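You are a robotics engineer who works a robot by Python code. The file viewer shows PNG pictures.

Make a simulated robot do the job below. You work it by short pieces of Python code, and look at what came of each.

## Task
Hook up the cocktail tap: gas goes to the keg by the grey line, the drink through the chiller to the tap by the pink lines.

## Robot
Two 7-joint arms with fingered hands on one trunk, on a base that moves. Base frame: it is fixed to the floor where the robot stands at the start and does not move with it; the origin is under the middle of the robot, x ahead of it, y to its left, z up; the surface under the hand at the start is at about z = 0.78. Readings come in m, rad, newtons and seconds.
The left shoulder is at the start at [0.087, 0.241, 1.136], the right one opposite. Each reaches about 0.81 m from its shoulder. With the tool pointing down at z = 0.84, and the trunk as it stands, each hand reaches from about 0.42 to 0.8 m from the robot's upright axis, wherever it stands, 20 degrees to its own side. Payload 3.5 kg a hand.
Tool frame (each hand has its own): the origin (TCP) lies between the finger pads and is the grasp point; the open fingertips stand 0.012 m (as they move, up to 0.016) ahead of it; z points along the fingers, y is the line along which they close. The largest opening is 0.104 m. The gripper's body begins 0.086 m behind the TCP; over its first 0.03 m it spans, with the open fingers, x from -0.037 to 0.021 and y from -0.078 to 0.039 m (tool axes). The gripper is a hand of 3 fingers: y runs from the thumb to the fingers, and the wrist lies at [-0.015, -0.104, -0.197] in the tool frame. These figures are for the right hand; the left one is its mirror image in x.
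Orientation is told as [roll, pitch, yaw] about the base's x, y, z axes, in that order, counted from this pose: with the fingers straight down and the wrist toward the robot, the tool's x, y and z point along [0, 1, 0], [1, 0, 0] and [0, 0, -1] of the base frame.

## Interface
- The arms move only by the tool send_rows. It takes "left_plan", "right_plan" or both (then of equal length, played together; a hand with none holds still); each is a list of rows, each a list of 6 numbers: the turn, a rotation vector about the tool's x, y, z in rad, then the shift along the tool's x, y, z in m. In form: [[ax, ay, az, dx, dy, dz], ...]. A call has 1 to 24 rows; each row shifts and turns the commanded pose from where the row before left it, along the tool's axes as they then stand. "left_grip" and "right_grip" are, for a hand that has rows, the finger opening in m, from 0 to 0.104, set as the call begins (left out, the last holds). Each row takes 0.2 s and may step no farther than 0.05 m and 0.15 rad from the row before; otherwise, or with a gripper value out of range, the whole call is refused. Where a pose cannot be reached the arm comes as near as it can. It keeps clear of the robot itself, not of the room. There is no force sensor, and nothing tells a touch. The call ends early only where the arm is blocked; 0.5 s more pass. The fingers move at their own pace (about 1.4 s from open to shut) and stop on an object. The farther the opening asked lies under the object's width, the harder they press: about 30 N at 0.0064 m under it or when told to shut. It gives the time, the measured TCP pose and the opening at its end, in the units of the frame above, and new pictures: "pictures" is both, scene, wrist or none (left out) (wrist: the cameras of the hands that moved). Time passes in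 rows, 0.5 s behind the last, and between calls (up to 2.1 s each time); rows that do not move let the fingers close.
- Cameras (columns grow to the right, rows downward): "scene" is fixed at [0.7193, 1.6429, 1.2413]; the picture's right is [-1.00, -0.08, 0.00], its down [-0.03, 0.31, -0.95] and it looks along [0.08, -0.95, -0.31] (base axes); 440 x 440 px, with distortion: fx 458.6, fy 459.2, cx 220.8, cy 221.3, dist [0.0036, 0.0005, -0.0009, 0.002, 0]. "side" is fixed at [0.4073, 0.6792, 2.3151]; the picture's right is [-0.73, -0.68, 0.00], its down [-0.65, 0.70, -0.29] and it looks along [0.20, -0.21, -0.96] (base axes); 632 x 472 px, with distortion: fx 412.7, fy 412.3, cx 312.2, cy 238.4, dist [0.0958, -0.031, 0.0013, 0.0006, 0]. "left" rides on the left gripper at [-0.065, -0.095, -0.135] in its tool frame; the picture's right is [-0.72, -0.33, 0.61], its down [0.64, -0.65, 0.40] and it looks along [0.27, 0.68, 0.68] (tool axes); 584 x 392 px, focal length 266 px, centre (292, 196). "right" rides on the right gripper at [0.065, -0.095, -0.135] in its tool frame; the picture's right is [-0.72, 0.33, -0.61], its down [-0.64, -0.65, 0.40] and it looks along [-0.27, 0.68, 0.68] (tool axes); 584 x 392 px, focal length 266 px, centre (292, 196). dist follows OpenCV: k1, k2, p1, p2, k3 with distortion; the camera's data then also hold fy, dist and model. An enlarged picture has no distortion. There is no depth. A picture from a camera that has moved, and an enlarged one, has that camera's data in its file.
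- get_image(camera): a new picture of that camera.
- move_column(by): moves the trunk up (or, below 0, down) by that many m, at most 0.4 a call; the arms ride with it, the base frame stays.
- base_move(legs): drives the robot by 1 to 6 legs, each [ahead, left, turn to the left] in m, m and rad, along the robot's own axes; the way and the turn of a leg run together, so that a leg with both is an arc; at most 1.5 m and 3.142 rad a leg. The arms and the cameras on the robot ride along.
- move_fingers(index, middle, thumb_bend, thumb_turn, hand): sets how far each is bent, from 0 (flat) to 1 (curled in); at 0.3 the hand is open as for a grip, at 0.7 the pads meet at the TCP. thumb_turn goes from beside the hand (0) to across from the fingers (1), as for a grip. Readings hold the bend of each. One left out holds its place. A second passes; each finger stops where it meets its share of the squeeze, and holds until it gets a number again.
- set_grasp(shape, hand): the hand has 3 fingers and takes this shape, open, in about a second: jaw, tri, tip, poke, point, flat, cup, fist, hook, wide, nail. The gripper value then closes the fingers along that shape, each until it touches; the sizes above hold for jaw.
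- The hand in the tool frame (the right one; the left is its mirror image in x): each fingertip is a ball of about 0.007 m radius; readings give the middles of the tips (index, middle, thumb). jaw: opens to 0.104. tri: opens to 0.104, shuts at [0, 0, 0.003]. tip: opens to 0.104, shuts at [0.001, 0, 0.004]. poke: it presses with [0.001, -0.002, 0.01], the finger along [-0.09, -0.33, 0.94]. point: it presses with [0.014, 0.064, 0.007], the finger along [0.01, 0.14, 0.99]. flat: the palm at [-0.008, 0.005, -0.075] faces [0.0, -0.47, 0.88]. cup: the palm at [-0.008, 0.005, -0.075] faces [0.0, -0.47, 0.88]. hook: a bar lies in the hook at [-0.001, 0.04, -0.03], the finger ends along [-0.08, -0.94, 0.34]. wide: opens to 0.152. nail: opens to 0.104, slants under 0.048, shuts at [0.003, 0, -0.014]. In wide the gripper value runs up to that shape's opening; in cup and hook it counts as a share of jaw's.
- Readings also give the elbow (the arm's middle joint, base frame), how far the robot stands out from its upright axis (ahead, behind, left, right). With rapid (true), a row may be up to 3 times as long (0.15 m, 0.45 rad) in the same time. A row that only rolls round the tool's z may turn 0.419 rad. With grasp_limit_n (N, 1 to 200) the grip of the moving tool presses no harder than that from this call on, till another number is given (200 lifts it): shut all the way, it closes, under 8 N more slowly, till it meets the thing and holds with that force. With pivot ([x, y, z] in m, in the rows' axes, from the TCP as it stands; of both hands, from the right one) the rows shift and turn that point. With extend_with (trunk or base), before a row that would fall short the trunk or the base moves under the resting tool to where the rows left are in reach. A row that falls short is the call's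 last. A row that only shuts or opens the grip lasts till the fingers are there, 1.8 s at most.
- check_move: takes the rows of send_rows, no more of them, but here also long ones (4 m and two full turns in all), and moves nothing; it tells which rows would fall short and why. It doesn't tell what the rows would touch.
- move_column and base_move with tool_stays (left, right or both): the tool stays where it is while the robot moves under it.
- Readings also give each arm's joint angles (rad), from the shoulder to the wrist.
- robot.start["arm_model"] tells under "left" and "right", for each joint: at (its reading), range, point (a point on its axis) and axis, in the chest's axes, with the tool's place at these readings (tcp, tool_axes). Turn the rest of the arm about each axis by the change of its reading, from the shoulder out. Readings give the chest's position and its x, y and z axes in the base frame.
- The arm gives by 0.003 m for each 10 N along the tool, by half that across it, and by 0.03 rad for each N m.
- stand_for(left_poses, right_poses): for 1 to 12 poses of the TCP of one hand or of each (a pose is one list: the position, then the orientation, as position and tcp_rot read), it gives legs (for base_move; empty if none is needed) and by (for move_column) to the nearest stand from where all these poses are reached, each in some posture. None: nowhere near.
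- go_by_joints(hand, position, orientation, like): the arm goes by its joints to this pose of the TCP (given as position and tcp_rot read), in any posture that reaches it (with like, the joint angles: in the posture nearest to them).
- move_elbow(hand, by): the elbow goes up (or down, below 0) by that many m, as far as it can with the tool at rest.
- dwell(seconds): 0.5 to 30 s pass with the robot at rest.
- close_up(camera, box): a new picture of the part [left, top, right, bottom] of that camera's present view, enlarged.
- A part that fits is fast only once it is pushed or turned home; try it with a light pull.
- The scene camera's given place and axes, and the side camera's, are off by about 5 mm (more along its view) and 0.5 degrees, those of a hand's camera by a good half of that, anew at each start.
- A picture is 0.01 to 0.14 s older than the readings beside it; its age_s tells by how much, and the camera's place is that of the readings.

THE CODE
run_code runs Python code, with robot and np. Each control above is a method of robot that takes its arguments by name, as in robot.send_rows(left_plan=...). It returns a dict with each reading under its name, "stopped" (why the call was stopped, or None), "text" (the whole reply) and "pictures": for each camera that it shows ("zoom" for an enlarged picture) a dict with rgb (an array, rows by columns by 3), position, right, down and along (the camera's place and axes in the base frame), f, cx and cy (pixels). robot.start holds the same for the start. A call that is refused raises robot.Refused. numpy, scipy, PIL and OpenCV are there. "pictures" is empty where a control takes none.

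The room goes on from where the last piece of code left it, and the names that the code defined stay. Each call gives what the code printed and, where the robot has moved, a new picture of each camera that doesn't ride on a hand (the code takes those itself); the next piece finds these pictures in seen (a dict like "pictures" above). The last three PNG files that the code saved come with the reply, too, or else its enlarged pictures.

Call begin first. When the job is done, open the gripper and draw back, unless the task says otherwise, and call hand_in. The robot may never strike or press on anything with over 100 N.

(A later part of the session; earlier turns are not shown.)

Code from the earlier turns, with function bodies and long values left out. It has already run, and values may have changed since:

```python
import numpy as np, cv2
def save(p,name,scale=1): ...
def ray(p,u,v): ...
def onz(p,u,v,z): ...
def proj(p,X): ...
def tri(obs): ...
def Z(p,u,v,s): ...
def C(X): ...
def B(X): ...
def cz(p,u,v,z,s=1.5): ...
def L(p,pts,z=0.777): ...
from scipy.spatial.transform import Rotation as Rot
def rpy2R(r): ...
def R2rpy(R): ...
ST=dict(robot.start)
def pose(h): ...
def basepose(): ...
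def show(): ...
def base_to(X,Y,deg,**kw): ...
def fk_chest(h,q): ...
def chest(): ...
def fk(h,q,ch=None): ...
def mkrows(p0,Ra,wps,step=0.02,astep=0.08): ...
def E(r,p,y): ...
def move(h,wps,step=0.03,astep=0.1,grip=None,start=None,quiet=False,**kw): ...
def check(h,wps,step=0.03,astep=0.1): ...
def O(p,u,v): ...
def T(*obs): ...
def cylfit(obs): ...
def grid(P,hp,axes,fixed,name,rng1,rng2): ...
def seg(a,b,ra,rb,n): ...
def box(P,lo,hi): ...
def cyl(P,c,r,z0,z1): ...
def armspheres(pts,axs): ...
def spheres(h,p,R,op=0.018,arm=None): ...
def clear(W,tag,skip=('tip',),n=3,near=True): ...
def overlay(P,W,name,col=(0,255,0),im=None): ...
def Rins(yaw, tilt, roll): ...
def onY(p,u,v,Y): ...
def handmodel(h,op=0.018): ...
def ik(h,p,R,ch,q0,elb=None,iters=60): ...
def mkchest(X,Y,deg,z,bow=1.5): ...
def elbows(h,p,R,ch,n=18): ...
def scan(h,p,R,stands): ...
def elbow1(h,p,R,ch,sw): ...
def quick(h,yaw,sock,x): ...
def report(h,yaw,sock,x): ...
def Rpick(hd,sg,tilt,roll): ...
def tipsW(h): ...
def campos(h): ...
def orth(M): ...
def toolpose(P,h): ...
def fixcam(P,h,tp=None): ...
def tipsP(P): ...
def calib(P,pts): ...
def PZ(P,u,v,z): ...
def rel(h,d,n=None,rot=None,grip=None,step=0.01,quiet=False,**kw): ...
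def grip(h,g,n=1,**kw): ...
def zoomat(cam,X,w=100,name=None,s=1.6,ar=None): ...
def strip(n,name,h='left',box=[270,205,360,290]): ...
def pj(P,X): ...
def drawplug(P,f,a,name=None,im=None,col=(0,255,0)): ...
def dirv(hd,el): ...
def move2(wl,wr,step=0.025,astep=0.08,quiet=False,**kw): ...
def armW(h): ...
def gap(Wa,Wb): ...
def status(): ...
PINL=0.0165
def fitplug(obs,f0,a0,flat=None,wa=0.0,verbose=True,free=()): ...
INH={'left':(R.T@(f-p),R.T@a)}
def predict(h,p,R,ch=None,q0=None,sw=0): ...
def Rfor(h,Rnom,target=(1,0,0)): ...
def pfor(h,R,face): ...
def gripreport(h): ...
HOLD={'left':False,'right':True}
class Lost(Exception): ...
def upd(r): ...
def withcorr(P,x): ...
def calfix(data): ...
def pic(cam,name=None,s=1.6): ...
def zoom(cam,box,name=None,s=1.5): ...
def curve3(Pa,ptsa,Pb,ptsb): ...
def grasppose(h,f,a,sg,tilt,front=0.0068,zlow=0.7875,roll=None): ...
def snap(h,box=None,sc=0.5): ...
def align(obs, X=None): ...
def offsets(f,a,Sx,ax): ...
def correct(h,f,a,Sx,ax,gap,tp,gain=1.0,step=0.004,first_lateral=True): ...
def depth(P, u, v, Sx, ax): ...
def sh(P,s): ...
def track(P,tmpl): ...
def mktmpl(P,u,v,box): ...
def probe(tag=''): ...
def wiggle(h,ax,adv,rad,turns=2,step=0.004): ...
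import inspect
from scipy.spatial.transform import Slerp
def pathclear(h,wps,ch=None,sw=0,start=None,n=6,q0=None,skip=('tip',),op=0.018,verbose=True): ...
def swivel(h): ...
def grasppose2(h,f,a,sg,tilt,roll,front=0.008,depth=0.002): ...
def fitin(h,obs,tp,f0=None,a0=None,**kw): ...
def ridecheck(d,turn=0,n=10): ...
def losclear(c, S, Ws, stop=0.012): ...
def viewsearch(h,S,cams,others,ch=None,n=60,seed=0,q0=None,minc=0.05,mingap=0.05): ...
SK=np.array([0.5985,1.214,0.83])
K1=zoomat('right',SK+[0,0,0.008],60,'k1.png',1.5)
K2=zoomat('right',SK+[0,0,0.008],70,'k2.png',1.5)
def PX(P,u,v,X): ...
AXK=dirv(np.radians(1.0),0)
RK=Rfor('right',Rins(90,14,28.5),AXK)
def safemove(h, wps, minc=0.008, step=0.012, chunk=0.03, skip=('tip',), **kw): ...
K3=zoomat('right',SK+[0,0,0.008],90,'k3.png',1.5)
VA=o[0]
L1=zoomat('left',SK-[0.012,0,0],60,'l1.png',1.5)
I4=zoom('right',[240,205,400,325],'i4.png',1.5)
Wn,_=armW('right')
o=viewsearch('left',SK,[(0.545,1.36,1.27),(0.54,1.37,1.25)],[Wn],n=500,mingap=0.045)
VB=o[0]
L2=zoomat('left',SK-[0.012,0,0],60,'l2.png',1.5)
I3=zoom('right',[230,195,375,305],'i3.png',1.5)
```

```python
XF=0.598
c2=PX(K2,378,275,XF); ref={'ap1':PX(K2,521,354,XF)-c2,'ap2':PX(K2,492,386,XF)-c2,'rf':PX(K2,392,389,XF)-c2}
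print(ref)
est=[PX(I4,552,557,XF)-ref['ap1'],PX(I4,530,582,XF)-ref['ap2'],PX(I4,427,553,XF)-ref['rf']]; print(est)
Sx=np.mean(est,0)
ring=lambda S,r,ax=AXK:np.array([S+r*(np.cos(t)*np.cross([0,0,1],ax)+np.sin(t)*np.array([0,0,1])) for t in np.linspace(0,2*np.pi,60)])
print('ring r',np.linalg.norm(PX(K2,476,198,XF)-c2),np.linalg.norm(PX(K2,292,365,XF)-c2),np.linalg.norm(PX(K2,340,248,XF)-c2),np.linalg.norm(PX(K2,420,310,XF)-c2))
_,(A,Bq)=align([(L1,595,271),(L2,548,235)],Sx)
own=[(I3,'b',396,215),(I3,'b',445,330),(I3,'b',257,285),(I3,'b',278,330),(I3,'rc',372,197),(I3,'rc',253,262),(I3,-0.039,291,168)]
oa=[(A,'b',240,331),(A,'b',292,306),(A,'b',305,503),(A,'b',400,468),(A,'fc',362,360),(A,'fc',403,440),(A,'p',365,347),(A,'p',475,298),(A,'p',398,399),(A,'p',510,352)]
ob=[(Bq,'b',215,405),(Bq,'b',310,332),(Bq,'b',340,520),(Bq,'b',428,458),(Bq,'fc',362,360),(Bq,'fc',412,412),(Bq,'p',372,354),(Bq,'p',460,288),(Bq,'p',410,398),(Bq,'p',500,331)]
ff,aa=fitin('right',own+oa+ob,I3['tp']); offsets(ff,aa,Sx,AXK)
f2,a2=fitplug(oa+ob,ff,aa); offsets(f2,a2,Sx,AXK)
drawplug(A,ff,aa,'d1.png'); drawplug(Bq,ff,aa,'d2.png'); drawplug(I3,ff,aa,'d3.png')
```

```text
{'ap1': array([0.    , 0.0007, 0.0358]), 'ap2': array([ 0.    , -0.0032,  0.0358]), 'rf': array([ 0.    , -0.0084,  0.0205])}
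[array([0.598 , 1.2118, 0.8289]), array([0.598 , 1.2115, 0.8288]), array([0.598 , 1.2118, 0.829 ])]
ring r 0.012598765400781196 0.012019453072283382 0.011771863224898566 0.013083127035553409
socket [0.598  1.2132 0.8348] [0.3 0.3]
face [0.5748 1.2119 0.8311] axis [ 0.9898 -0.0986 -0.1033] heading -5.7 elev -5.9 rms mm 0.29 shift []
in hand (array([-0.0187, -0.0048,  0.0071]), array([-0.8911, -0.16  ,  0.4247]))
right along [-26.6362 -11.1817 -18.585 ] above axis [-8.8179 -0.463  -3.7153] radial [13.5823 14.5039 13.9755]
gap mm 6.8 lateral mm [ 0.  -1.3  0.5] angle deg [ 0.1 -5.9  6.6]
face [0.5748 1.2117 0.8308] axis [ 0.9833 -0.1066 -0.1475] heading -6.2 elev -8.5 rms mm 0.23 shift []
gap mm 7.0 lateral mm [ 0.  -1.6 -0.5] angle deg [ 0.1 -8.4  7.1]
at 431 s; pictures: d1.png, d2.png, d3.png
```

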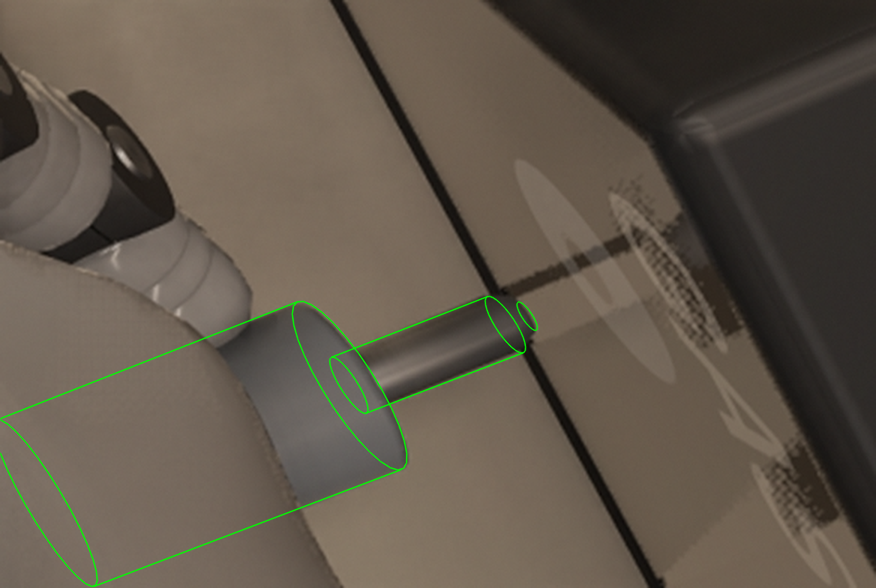

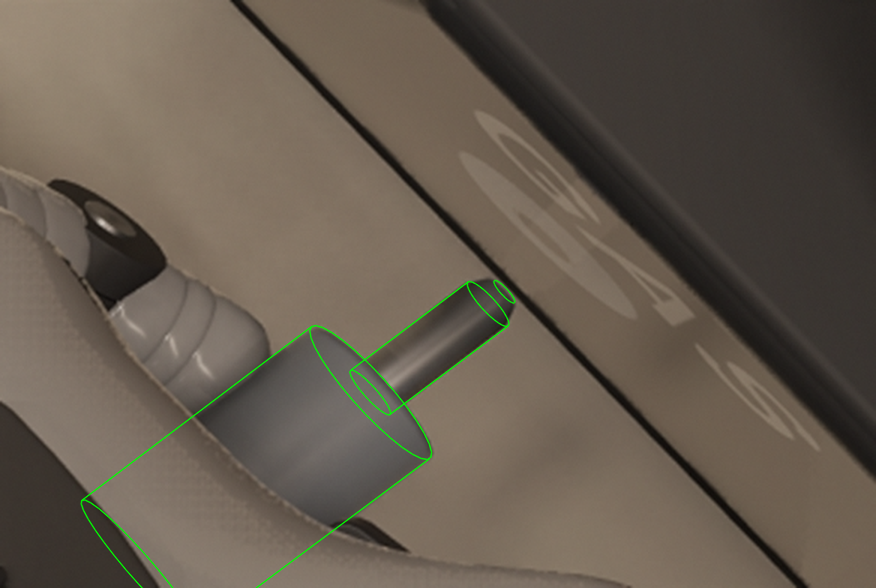

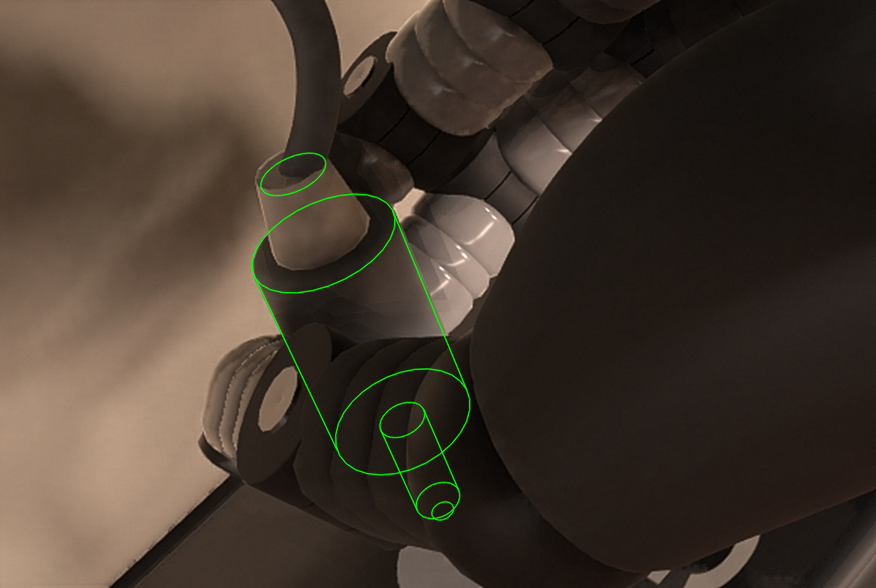

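```python
p,R=I3['tp']; fm=(ff+f2)/2; am=(2*aa+a2); am/=np.linalg.norm(am); INH['right']=(R.T@(fm-p),R.T@am)
def tiltpose(gain,droll,depth,R=R,a=am):
    Rm=Rot.from_rotvec(AXK*np.radians(droll)).as_matrix()@Rot.from_rotvec(np.cross(a,AXK)*gain).as_matrix(); R_=Rm@R
    tip=Sx+AXK*depth; return tip-R_@(INH['right'][0]+INH['right'][1]*PINL),R_
for gain in (0,0.5,1):
    for dr in (0,-3,-6,-9):
        o=[]
        for dp in (-0.002,0.005,0.011):
            p_,R_=tiltpose(gain,dr,dp); q,err,W,tag=predict('right',p_,R_,None,None,0); o.append(clear(W,tag,n=1)[0])
        print(gain,dr,o)
```

```text
0 0 [(0.0182, 'chiller', 'cam'), (0.0165, 'kegbase', 'finger'), (0.0105, 'kegbase', 'finger')]
0 -3 [(0.0137, 'chiller', 'cam'), (0.0165, 'kegbase', 'finger'), (0.0105, 'kegbase', 'finger')]
0 -6 [(0.0105, 'chiller', 'cam'), (0.0125, 'chiller', 'cam'), (0.0104, 'kegbase', 'finger')]
0 -9 [(0.0061, 'chiller', 'cam'), (0.0086, 'chiller', 'cam'), (0.0101, 'chiller', 'cam')]
0.5 0 [(0.0094, 'chiller', 'flange'), (0.0164, 'chiller', 'flange'), (0.0116, 'kegbase', 'finger')]
0.5 -3 [(0.0092, 'chiller', 'flange'), (0.0156, 'chiller', 'cam'), (0.0116, 'kegbase', 'finger')]
0.5 -6 [(0.0055, 'chiller', 'cam'), (0.0111, 'chiller', 'cam'), (0.0116, 'kegbase', 'finger')]
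0.5 -9 [(0.002, 'chiller', 'cam'), (0.0069, 'chiller', 'cam'), (0.0088, 'chiller', 'cam')]
1 0 [(0.0002, 'chiller', 'flange'), (0.0072, 'chiller', 'flange'), (0.0126, 'kegbase', 'finger')]
1 -3 [(0.0001, 'chiller', 'flange'), (0.0071, 'chiller', 'flange'), (0.0126, 'kegbase', 'finger')]
1 -6 [(-0.0, 'chiller', 'flange'), (0.007, 'chiller', 'flange'), (0.0117, 'tower', 'fore')]
1 -9 [(-0.0001, 'chiller', 'flange'), (0.0048, 'chiller', 'cam'), (0.0096, 'tower', 'fore')]
at 431 s; pictures: none, as the robot has not moved
```

```python
w1=tiltpose(0.45,0,-0.005); w2=tiltpose(0.45,0,-0.002)
move('right',[w1,w2],start=I3['tp'],step=0.003,astep=0.02); status()
L3=zoomat('left',SK-[0.012,0,0],50,'l3.png',1.5)
I4=zoom('right',[240,205,400,325],'i4.png',1.5)
print(ST['right_opening'],ST['right_fingertips'])
```

```text
right at [0.559  1.2148 0.829 ] err mm [ 0.  -0.8 -0. ] rot err 0.4 open 0.0111 q [ 0.72  0.6  -1.5   1.18  0.73 -0.73 -0.28]
L [(0.0949, 'chiller', 'finger'), (0.1604, 'tower', 'thumb')] R [(0.011, 'chiller', 'flange'), (0.0167, 'tower', 'cam')] arms gap 0.078
0.0111 [[0.0069, 0.0103, 0.0038], [-0.0111, 0.0113, 0.0028], [0.0018, -0.0148, 0.0026]]
at 433 s; pictures: scene, side, l3.png, i4.png
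```

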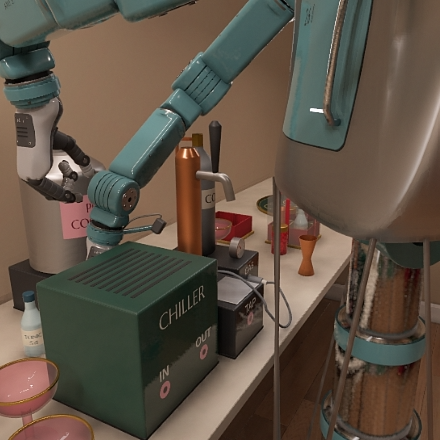

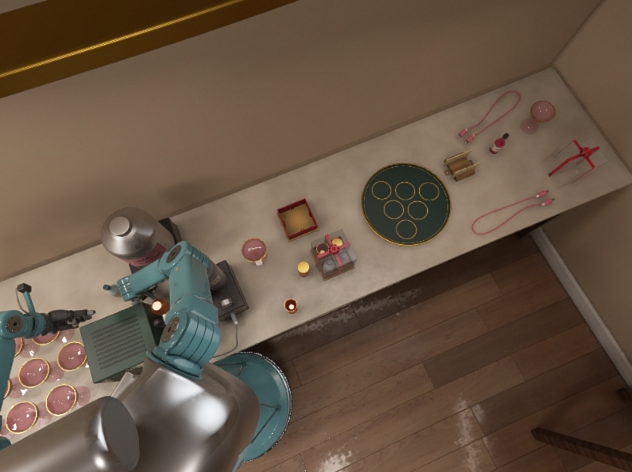

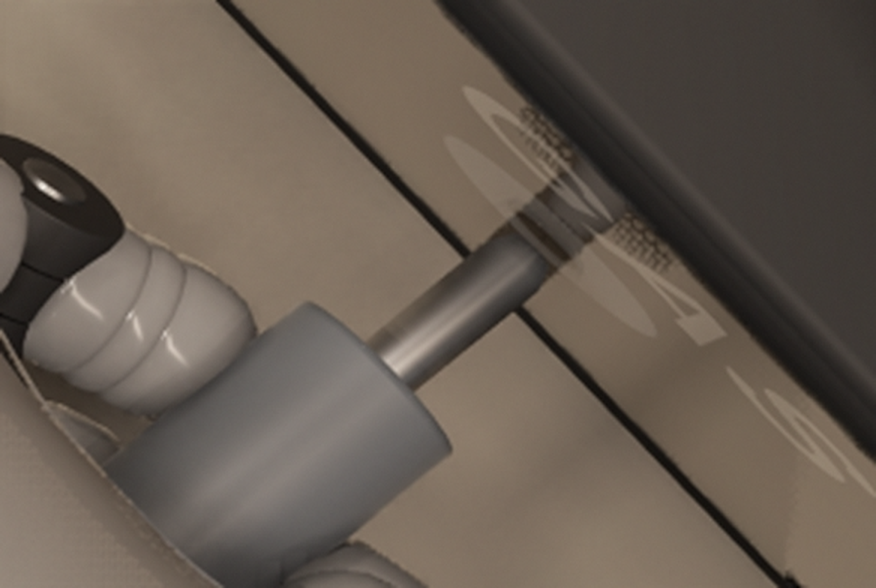

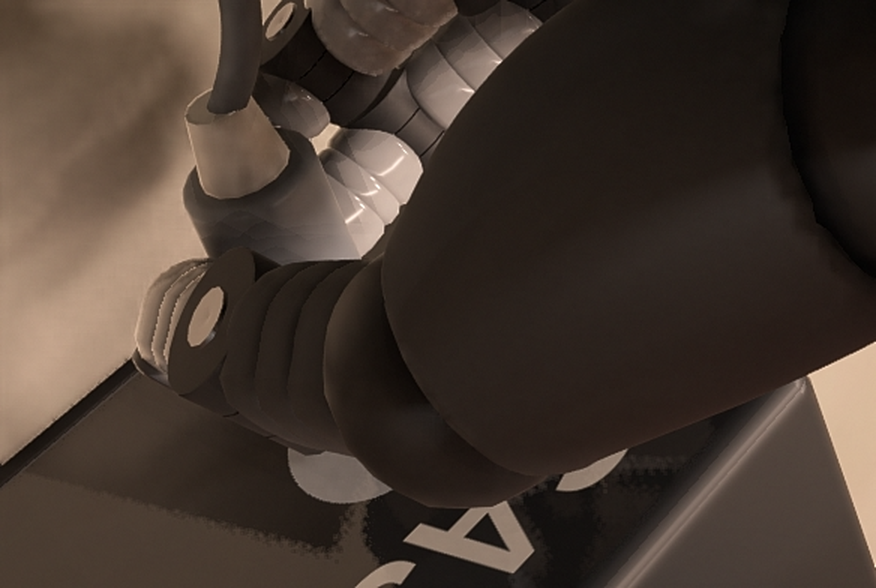

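```python
move('left',[VA[2:4]],step=0.03,astep=0.1,quiet=True)
L4=zoomat('left',SK-[0.012,0,0],50,'l4.png',1.5)
def enh(name,out,box=None,s=2):
    from PIL import Image,ImageOps
    im=Image.open(name).convert('RGB'); 
    if box: im=im.crop(box)
    ImageOps.autocontrast(im.resize((int(im.width*s),int(im.height*s)),Image.BICUBIC),cutoff=0.5).save(out)
enh('l4.png','e4.png',(400,100,750,450)); enh('l3.png','e3.png',(400,100,750,450))
```

```text
at 434 s; pictures: scene, side, l4.png, e4.png, e3.png
```

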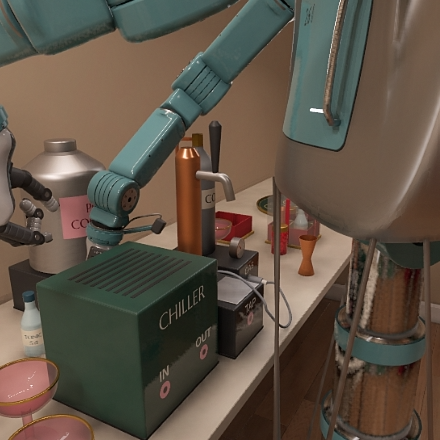

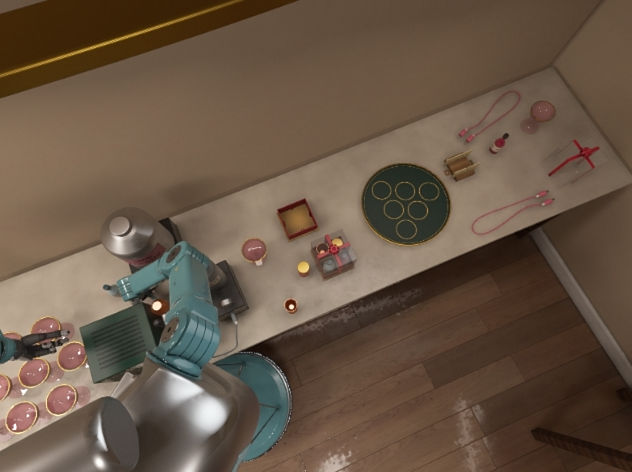

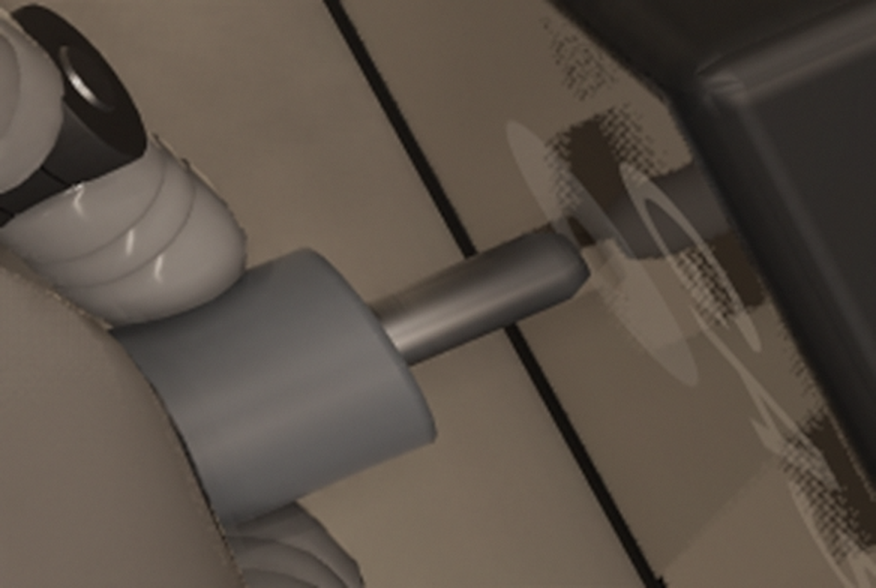

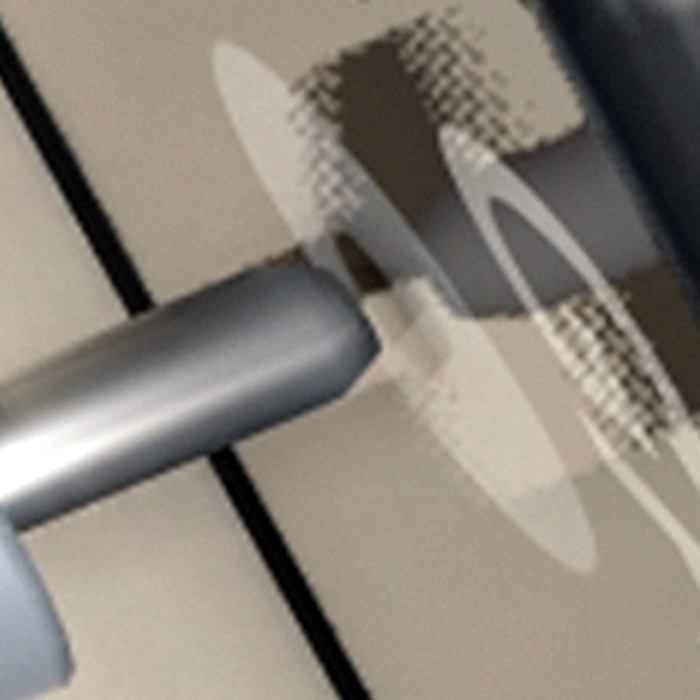

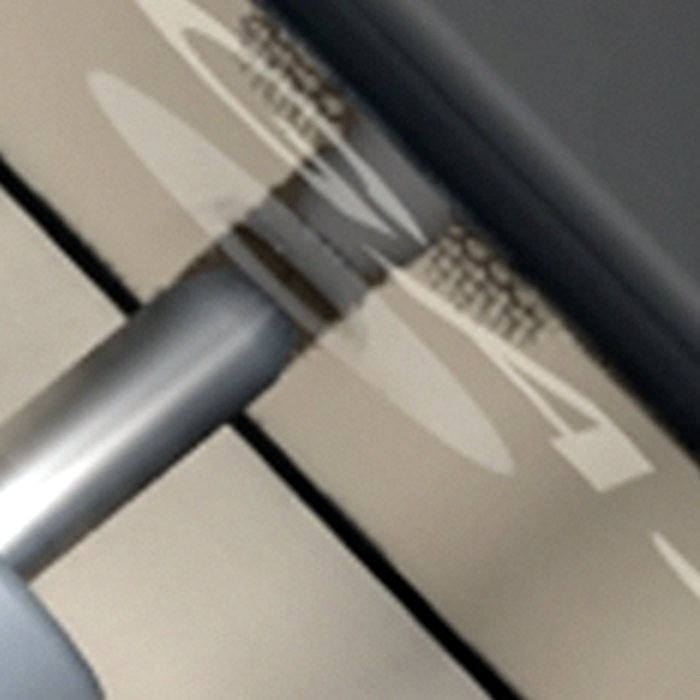

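```python
est=[PX(I4,535,548,XF)-ref['ap1'],PX(I4,512,574,XF)-ref['ap2'],PX(I4,403,541,XF)-ref['rf']]; print(est); Sx=np.mean(est,0)
_,(A,Bq)=align([(L4,602,253.5),(L3,550,236)],Sx)
own=[(I4,'b',314,150),(I4,'b',360,255),(I4,'b',186,215),(I4,'b',205,255),(I4,'rc',292,131),(I4,'rc',183,192),(I4,-0.039,218,104)]
oa=[(A,'b',250,268),(A,'b',297,249),(A,'b',240,521),(A,'b',425,444),(A,'fc',372,306),(A,'fc',428,400),(A,'p',380,302),(A,'p',535,231),(A,'p',415,363),(A,'p',565,300)]
ob=[(Bq,'b',120,458),(Bq,'b',298,307),(Bq,'b',355,537),(Bq,'b',447,458),(Bq,'fc',360,336),(Bq,'fc',425,400),(Bq,'p',372,336),(Bq,'p',495,237),(Bq,'p',420,387),(Bq,'p',535,292)]
ff,aa=fitin('right',own+oa+ob,I4['tp']); offsets(ff,aa,Sx,AXK)
f2,a2=fitplug(oa+ob,ff,aa); offsets(f2,a2,Sx,AXK)
```

```text
[array([0.598 , 1.2126, 0.8287]), array([0.598 , 1.2122, 0.8288]), array([0.598 , 1.2122, 0.8288])]
socket [0.5975 1.211  0.8295] [0.7 0.7]
face [0.5801 1.2129 0.8288] axis [ 0.9948 -0.0571 -0.0844] heading -3.3 elev -4.8 rms mm 0.38 shift []
in hand (array([-0.0184, -0.0046,  0.008 ]), array([-0.8783, -0.1502,  0.4539]))
right along [-26.3478 -10.6407 -16.617 ] above axis [-8.7277 -0.7277 -2.986 ] radial [13.6133 13.5824 13.1284]
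gap mm 1.5 lateral mm [ 0.  -0.4 -1.3] angle deg [ 0.1 -4.8  4.3]
face [0.5812 1.2119 0.8271] axis [ 0.9997 -0.0112 -0.0232] heading -0.6 elev -1.3 rms mm 0.13 shift []
gap mm 0.3 lateral mm [ 0.  -0.6 -2. ] angle deg [ 0.  -1.3  1.6]
at 434 s; pictures: none, as the robot has not moved
```

```python
p,R=I4['tp']; d=np.array([0,0.0005,0.0014])
move('right',[(p+d,R),(p+d+AXK*0.0075,R)],start=(p,R),step=0.002); status()
L5=zoomat('left',SK-[0.012,0,0],50,'l5.png',1.5)
I5=zoom('right',[240,205,400,325],'i5.png',1.5)
print(ST['right_opening'],ST['right_fingertips'])
```

```text
right at [0.5657 1.2159 0.8304] err mm [ 1.4 -0.5 -0.4] rot err 0.15 open 0.0113 q [ 0.73  0.59 -1.5   1.16  0.76 -0.72 -0.31]
L [(0.068, 'chiller', 'finger'), (0.1466, 'glasses', 'finger')] R [(0.0176, 'chiller', 'flange'), (0.0179, 'kegbase', 'finger')] arms gap 0.155
0.0113 [[0.0055, 0.0113, 0.0028], [-0.0112, 0.0112, 0.003], [0.0015, -0.0143, 0.0035]]
at 435 s; pictures: scene, side, l5.png, i5.png
```

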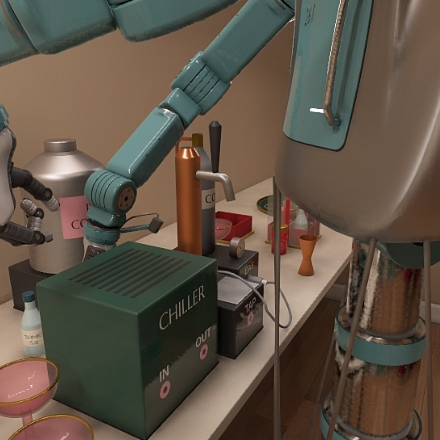

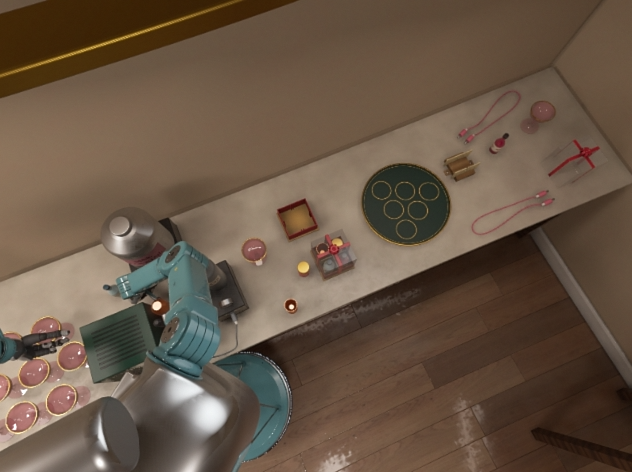

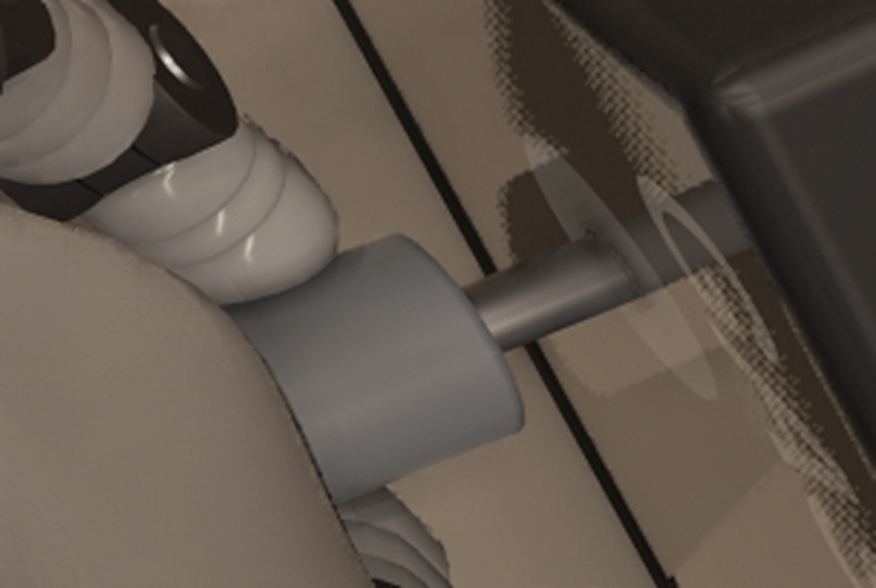

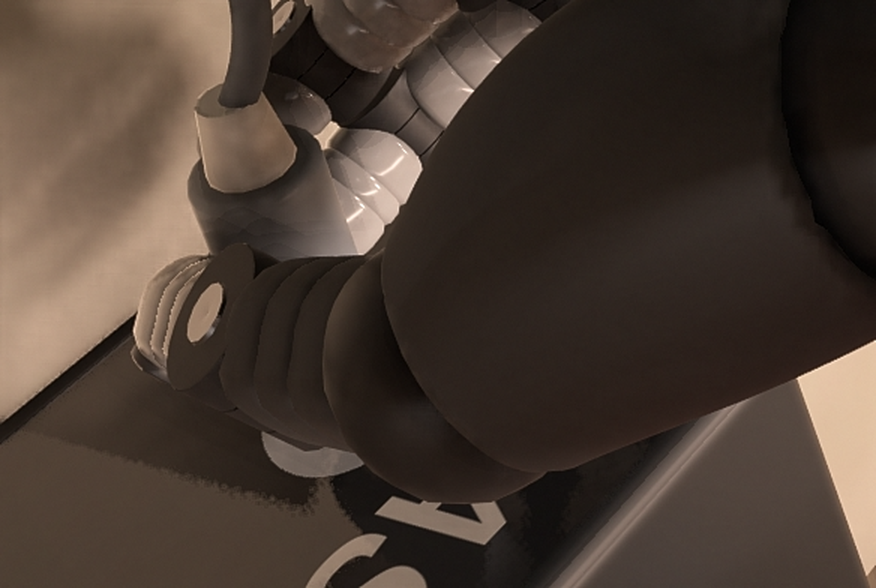

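```python
est=[PX(I5,507,521,XF)-ref['ap1'],PX(I5,485,546,XF)-ref['ap2'],PX(I5,374,513,XF)-ref['rf']]; print(est); Sx=np.mean(est,0)
def shiftto(P,u,v,X):
    o,d=ray(*O(P,u,v)); e=(B(X)-o)-d*((B(X)-o)@d); Q=dict(P); Q['position']=P['position']+e; return Q
A=shiftto(L5,620,268,Sx)
own=[(I5,'b',320,148),(I5,'b',357,250),(I5,'b',190,205),(I5,'b',207,250),(I5,'rc',298,127),(I5,'rc',188,185),(I5,-0.039,226,97)]
oa=[(A,'b',340,252),(A,'b',388,233),(A,'b',345,502),(A,'b',512,434),(A,'fc',463,290),(A,'fc',518,390),(A,'p',470,287),(A,'p',575,241),(A,'p',508,352),(A,'p',620,302)]
ff,aa=fitin('right',own+oa,I5['tp']); offsets(ff,aa,Sx,AXK)
t=(Sx-ff)@AXK/(aa@AXK); print('at mouth',(ff+aa*t-Sx)*1000,'gap',t*1000)
```

```text
[array([0.598 , 1.2114, 0.8296]), array([0.598 , 1.2112, 0.8299]), array([0.598 , 1.2111, 0.8294])]
face [0.5853 1.2131 0.8314] axis [ 0.994  -0.0863 -0.0672] heading -5.0 elev -3.9 rms mm 0.24 shift []
in hand (array([-0.0179, -0.005 ,  0.0068]), array([-0.8739, -0.1838,  0.45  ]))
right along [-25.1992 -10.497  -16.683 ] above axis [-8.2668 -1.0813 -4.7587] radial [13.8411 14.4813 13.9632]
gap mm -3.7 lateral mm [-0.   0.4  0.7] angle deg [ 0.1 -3.9  5.9]
at mouth [-0.0142  0.8116  0.9384] gap 12.74498610234587
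at 435 s; pictures: none, as the robot has not moved
```

```python
p,R=I5['tp']; M=ff+aa*t
def about(M,v,d,p=p,R=R):
    Rm=Rot.from_rotvec(v).as_matrix(); return M+d+Rm@(p-M),Rm@R
v=np.cross(aa,AXK)
w=[about(M,v*0.5,np.array([0,-0.0003,-0.0004])+AXK*0.001),about(M,v*0.9,np.array([0,-0.0005,-0.0006])+AXK*0.004)]
for x in w: print(clear(*predict('right',*x,None,None,swivel('right')[1])[2:],n=3))
move('right',w,start=(p,R),step=0.0015,astep=0.015); status()
L5=zoomat('left',SK-[0.012,0,0],50,'l5.png',1.5)
I5=zoom('right',[240,205,400,325],'i5.png',1.5)
print(ST['right_opening'],ST['right_fingertips'])
```

```text
[(0.0128, 'chiller', 'flange'), (0.0175, 'tower', 'cam'), (0.0179, 'kegbase', 'finger')]
[(0.0116, 'chiller', 'flange'), (0.0157, 'kegbase', 'finger'), (0.0167, 'tower', 'cam')]
right at [0.5677 1.2126 0.8295] err mm [ 2.  -1.2 -1.9] rot err 0.34 open 0.0126 q [ 0.72  0.61 -1.52  1.19  0.66 -0.7  -0.31]
L [(0.0682, 'chiller', 'finger'), (0.1467, 'glasses', 'finger')] R [(0.0099, 'chiller', 'flange'), (0.0156, 'tower', 'cam')] arms gap 0.163
0.0126 [[0.0055, 0.0113, 0.0028], [-0.0102, 0.0108, 0.0031], [0.0013, -0.0136, 0.0031]]
at 438 s; pictures: scene, side, l5.png, i5.png
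```

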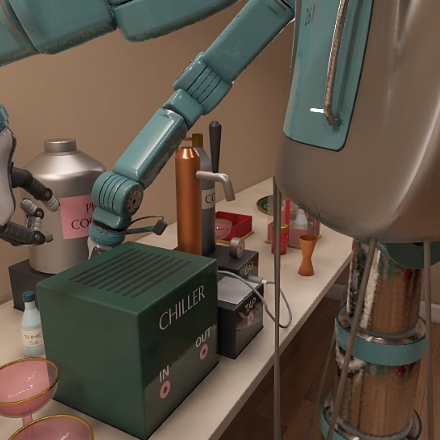

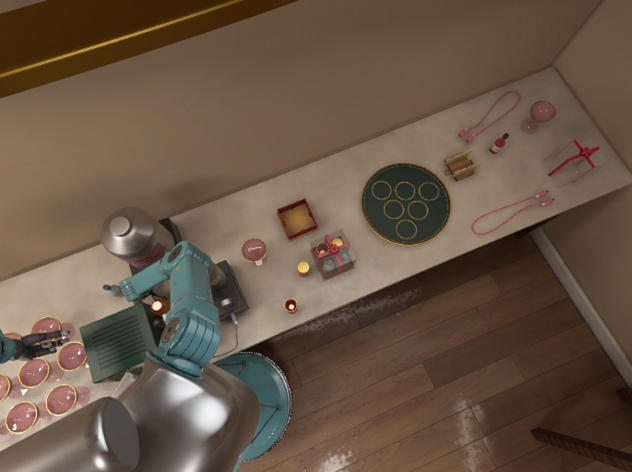

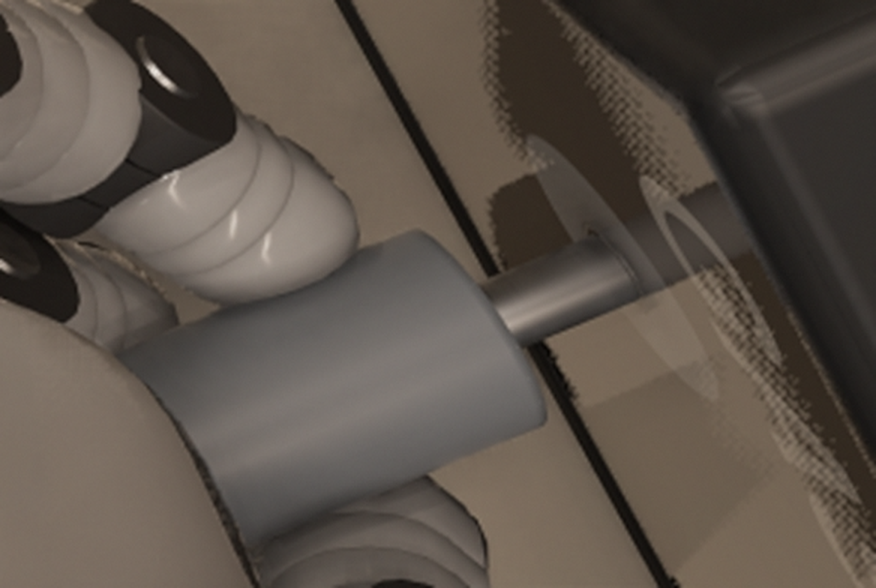

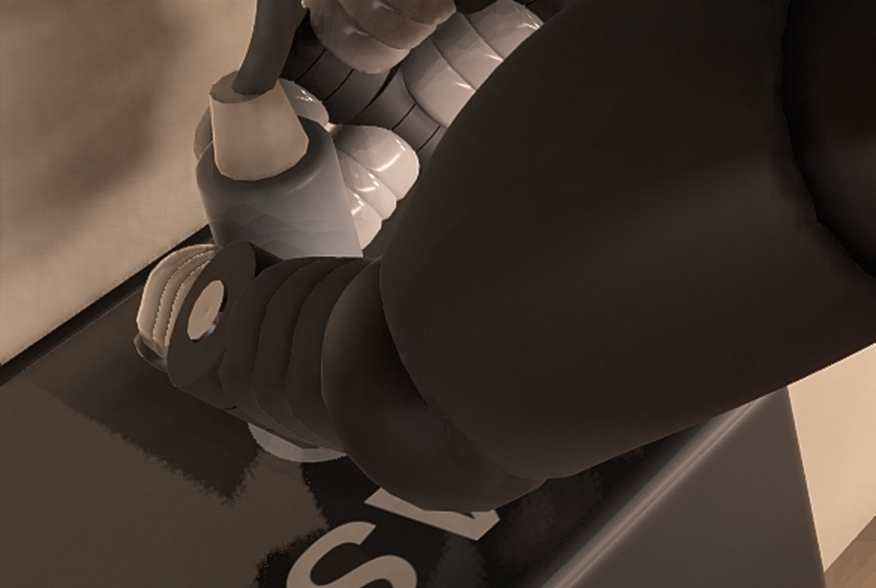

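```python
p,R=pose('right'); M=Sx.copy()
move('right',[about(M,-v*0.5,AXK*0.001,p,R)],start=(p,R),step=0.0015,astep=0.015)
wiggle('right',AXK,0.004,0.0012,turns=1)
status()
L6=zoomat('left',SK-[0.012,0,0],50,'l6.png',1.5)
I6=zoom('right',[240,205,400,325],'i6.png',1.5)
```

```text
right at [0.5699 1.2128 0.8276] err mm [-1.1  1.5  2.9] rot err 0.31 open 0.0123 q [ 0.73  0.6  -1.51  1.16  0.74 -0.7  -0.34]
wiggle 0.004 0.0012 moved [ 3.2 -1.1 -1.1] 0.0123 [[0.0067, 0.0075, 0.0032], [-0.0108, 0.01, 0.0026], [-0.0003, -0.0125, 0.0022]]
L [(0.068, 'chiller', 'finger'), (0.1466, 'glasses', 'finger')] R [(0.0113, 'kegbase', 'finger'), (0.021, 'chiller', 'flange')] arms gap 0.163
at 441 s; pictures: scene, side, l6.png, i6.png
```

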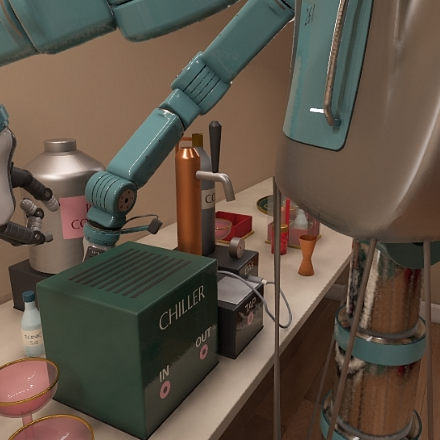

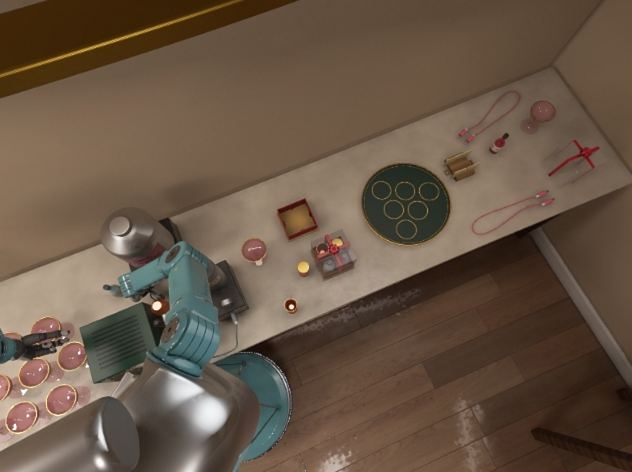

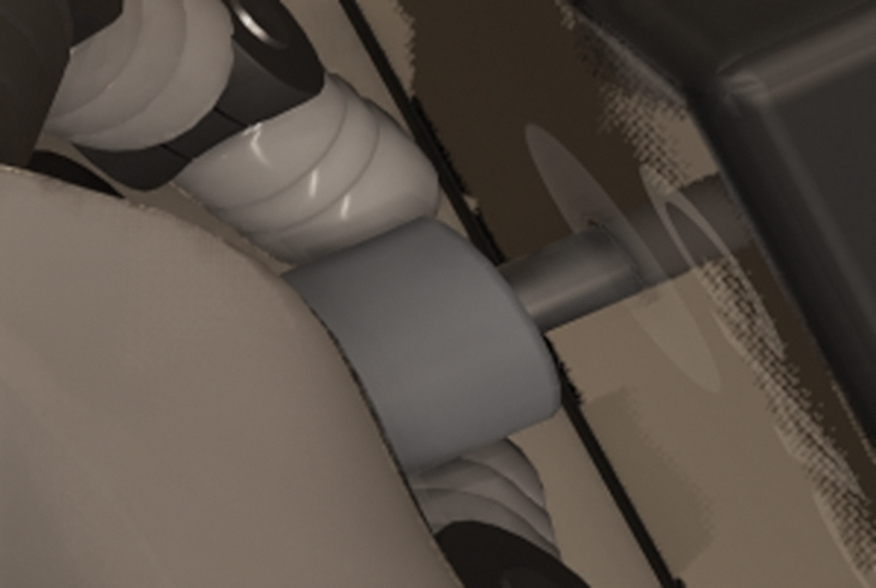

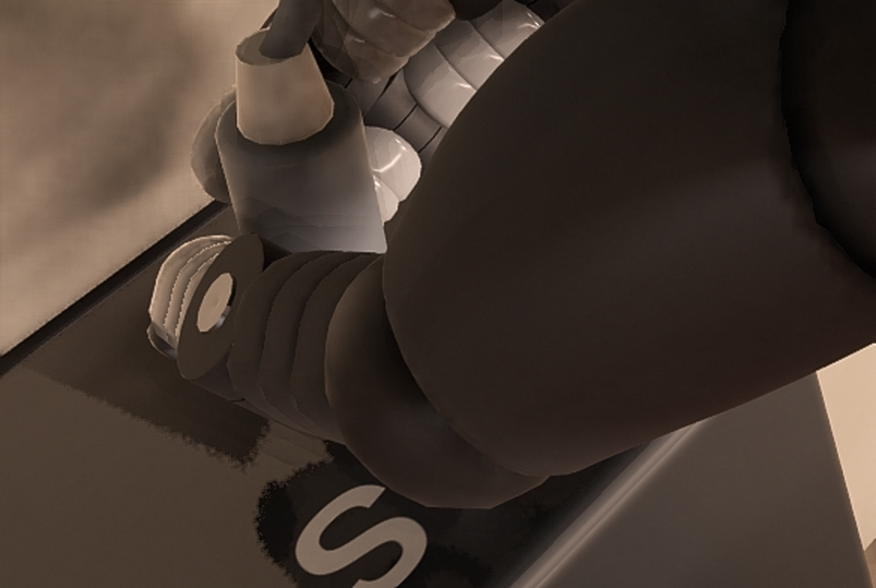

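```python
HOLD['right']=False
grip('right',0.024,1)
upd(robot.dwell(seconds=0.5))
L7=zoomat('left',SK-[0.02,0,0],60,'l7.png',1.5)
I7=zoom('right',[240,190,400,310],'i7.png',1.5)
print(pose('right'),tipsW('right'))
```

```text
right open 0.0223 tips [[0.0065, 0.0183, 0.0032], [-0.0109, 0.0182, 0.0045], [0.0002, -0.0188, 0.0038]] bend [0.61, 0.62, 0.61, 1.0]
(array([0.5765, 1.2135, 0.8292]), array([[-0.9003, -0.1688,  0.4013],
       [-0.3347,  0.8578, -0.3902],
       [-0.2783, -0.4856, -0.8287]])) [[0.5701 1.2252 0.815  0.007 ]
 [0.5854 1.232  0.8199 0.007 ]
 [0.5814 1.1955 0.8361 0.007 ]]
at 443 s; pictures: scene, side, l7.png, i7.png
```

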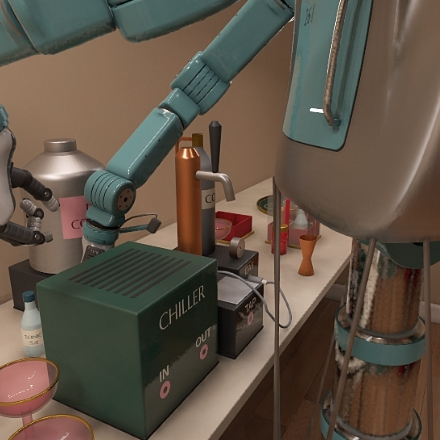

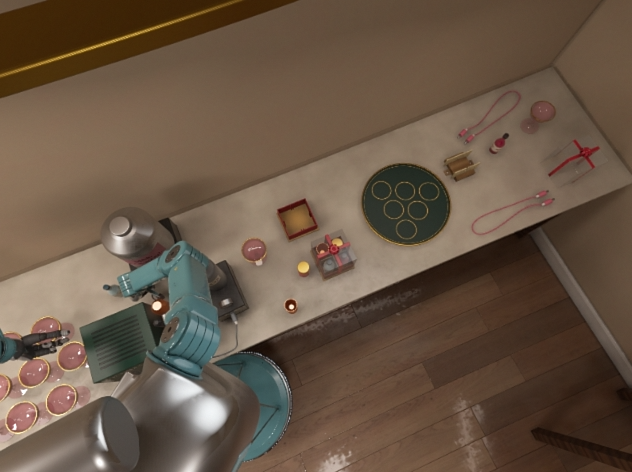

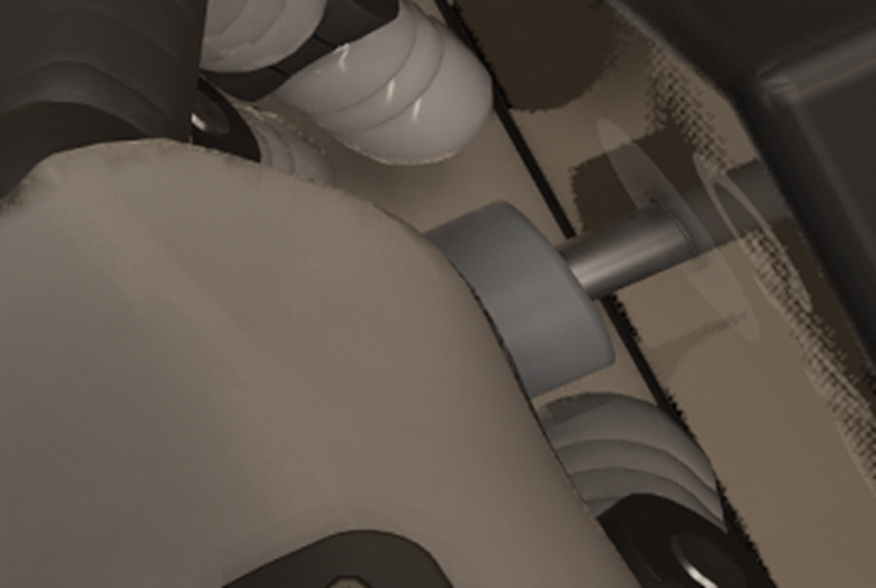

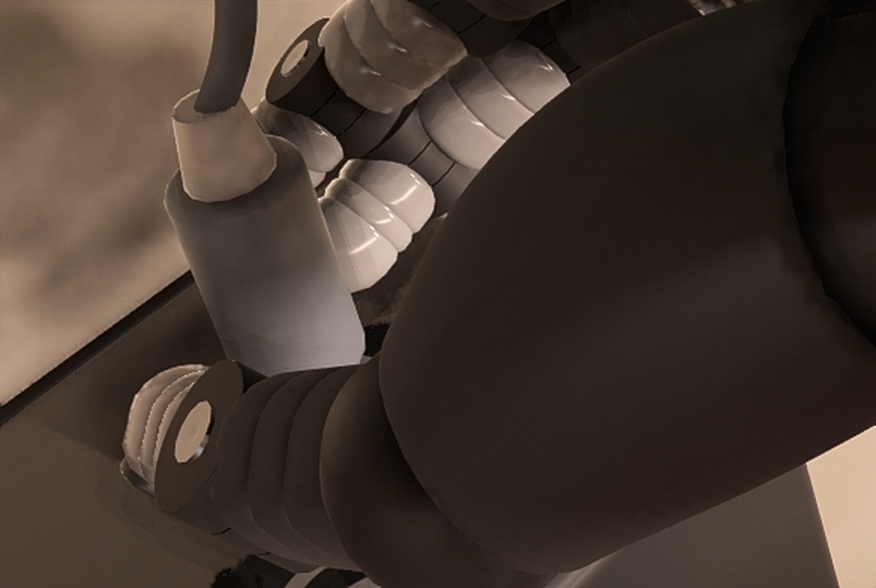

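```python
A=shiftto(L7,679,230,Sx)
own=[(I7,'b',305,170),(I7,'b',360,320),(I7,'b',166,210),(I7,'b',225,350),(I7,'rc',282,137),(I7,'rc',167,190),(I7,-0.039,206,104),(I7,'fc',364,350)]
oa=[(A,'b',435,229),(A,'b',492,202),(A,'b',535,395),(A,'b',605,367),(A,'fc',556,245),(A,'fc',608,330),(A,'p',560,243),(A,'p',640,208),(A,'p',598,299),(A,'p',680,260)]
ff,aa=fitplug(own+oa,Sx-AXK*0.0105,AXK); offsets(ff,aa,Sx,AXK)
f1,a1=fitplug(own,Sx-AXK*0.0105,AXK,wa=0.003)
RC=Rpick(1,1,11,26)
col=ff-aa*0.0365; pc=col-RC@np.array([0,0,0.004]); print('collar',col,pc)
grip('right',0.034,1)
p,R=pose('right')
ok=safemove('right',[(p+[-0.004,0.002,0.02],R),(np.array([0.56,1.214,0.875]),RC)],step=0.008)
print(clear(*spheres('right',*pose('right'),op=0.104),n=4))
print(clear(*predict('right',pc,RC,None,None,0)[2:],n=4))
```

```text
face [0.5865 1.2129 0.8316] axis [ 0.9988 -0.0451 -0.0207] heading -2.6 elev -1.2 rms mm 0.35 shift []
gap mm -5.0 lateral mm [-0.   0.9  1.6] angle deg [ 0.  -1.2  3.6]
face [0.5843 1.2118 0.8345] axis [ 0.9987 -0.0458 -0.0225] heading -2.6 elev -1.3 rms mm 0.15 shift []
collar [0.5501 1.2145 0.8324] [0.5493 1.2162 0.8359]
right open 0.032 tips [[0.0063, 0.0237, 0.0038], [-0.0106, 0.0244, 0.0046], [0.0004, -0.025, 0.0028]] bend [0.57, 0.57, 0.58, 1.0]
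[-1.2364  0.4076 -0.8803] [(0.6859, 'wallR', 'upper'), (1.7119, 'wall', 'upper')] sw 90 open 0.0328
[-1.2295  0.4159 -0.8702] [(0.6874, 'wallR', 'upper'), (1.7117, 'wall', 'upper')] sw 90 open 0.0312
STOPPED: stopped in row 3 (right hand): the arm was blocked; the commanded pose is now the measured one
time: 447.6
left_position: [0.9858, 1.1011, 1.0666]
left_tcp_rot: [0.263, 0.955, 1.507]
left_opening: 0.0255
left_shape: tip
left_bend: [0.59, 0.93, 0.6, 1.0]
left_fingertips: [[0.0001, 0.0201, 0.0034], [0.0088, -0.0036, -0.0476], [-0.0001, -0.0216, 0.0015]]
left_joint angles: [1.204, -0.033, -1.414, 0.77, 1.538, -1.477, 1.812]
left_elbow: [0.7814, 1.3156, 1.3173]
right_position: [1.0287, 0.8661, 0.8014]
right_tcp_rot: [-0.308, 0.468, 1.333]
right_opening: 0.0286
right_shape: jaw
right_bend: [0.61, 0.54, 0.59, 1.0]
right_fingertips: [[0.008, 0.0189, 0.0029], [-0.0096, 0.0266, 0.0064], [-0.0002
[-1.2329  0.4109 -0.8728] [(0.6863, 'wallR', 'upper'), (1.71, 'wall', 'upper')] sw 90 open 0.0286
[(0.9201, 'wallR', 'wrist'), (1.954, 'wall', 'cam'), (2.1734, 'counter', 'thumb'), (2.199, 'jigger', 'finger')]
[(0.0157, 'chiller', 'cam'), (0.0221, 'tower', 'cam'), (0.0305, 'kegbase', 'finger'), (0.0381, 'counter', 'finger')]
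at 448 s; pictures: scene, side
```

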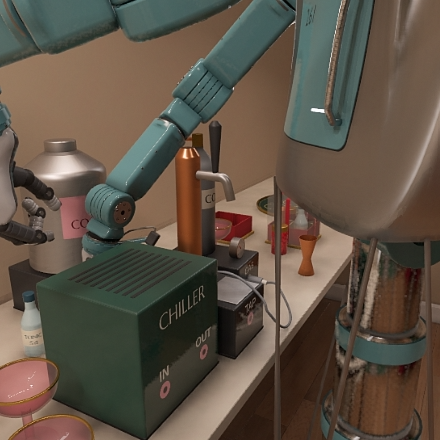

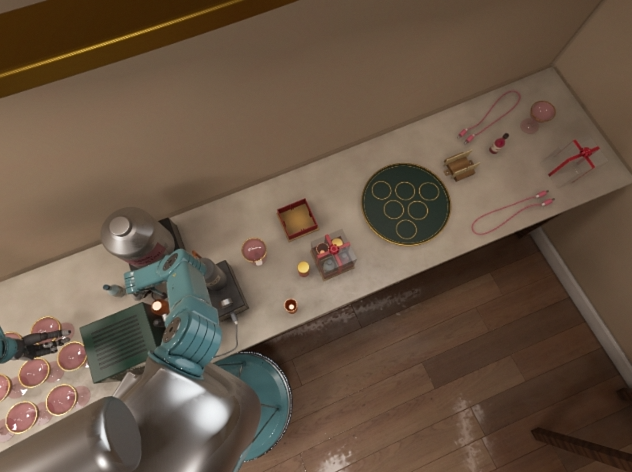

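```python
RCOL=RC.copy()
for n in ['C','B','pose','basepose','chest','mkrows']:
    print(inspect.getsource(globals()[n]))
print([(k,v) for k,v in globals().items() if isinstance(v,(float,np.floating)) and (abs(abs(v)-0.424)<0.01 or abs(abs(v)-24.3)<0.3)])
print(ST['text'] if 'text' in ST else list(ST))
```

```text
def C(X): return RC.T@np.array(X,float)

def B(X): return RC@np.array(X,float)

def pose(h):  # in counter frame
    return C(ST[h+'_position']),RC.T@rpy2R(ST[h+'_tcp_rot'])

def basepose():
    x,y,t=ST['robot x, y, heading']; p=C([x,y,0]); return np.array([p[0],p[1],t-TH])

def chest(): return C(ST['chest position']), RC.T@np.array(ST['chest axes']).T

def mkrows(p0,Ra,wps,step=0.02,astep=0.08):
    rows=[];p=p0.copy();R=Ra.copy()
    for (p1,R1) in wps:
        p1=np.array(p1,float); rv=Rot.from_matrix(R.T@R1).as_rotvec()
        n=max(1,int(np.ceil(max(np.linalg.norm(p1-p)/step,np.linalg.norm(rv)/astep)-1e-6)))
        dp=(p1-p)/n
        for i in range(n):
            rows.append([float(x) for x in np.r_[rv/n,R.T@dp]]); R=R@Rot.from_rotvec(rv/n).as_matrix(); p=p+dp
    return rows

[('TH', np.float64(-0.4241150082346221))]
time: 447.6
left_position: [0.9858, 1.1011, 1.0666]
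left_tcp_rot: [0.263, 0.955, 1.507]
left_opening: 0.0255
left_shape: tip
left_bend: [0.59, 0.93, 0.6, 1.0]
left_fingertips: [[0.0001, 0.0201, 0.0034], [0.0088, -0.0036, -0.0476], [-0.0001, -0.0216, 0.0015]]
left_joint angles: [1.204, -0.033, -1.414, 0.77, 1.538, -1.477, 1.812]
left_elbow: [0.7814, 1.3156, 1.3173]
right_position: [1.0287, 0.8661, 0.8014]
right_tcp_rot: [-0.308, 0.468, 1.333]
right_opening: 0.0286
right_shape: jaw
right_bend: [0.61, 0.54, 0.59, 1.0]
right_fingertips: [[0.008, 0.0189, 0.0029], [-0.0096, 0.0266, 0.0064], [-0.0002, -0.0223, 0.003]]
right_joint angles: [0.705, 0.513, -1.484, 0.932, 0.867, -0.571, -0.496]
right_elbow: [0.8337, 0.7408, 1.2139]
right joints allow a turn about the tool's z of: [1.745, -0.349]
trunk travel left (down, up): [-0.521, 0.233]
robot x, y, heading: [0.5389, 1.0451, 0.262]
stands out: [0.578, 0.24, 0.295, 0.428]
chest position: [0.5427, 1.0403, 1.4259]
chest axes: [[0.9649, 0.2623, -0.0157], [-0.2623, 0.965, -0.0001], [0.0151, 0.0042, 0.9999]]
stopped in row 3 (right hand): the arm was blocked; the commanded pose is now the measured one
at 448 s; pictures: none, as the robot has not moved
```

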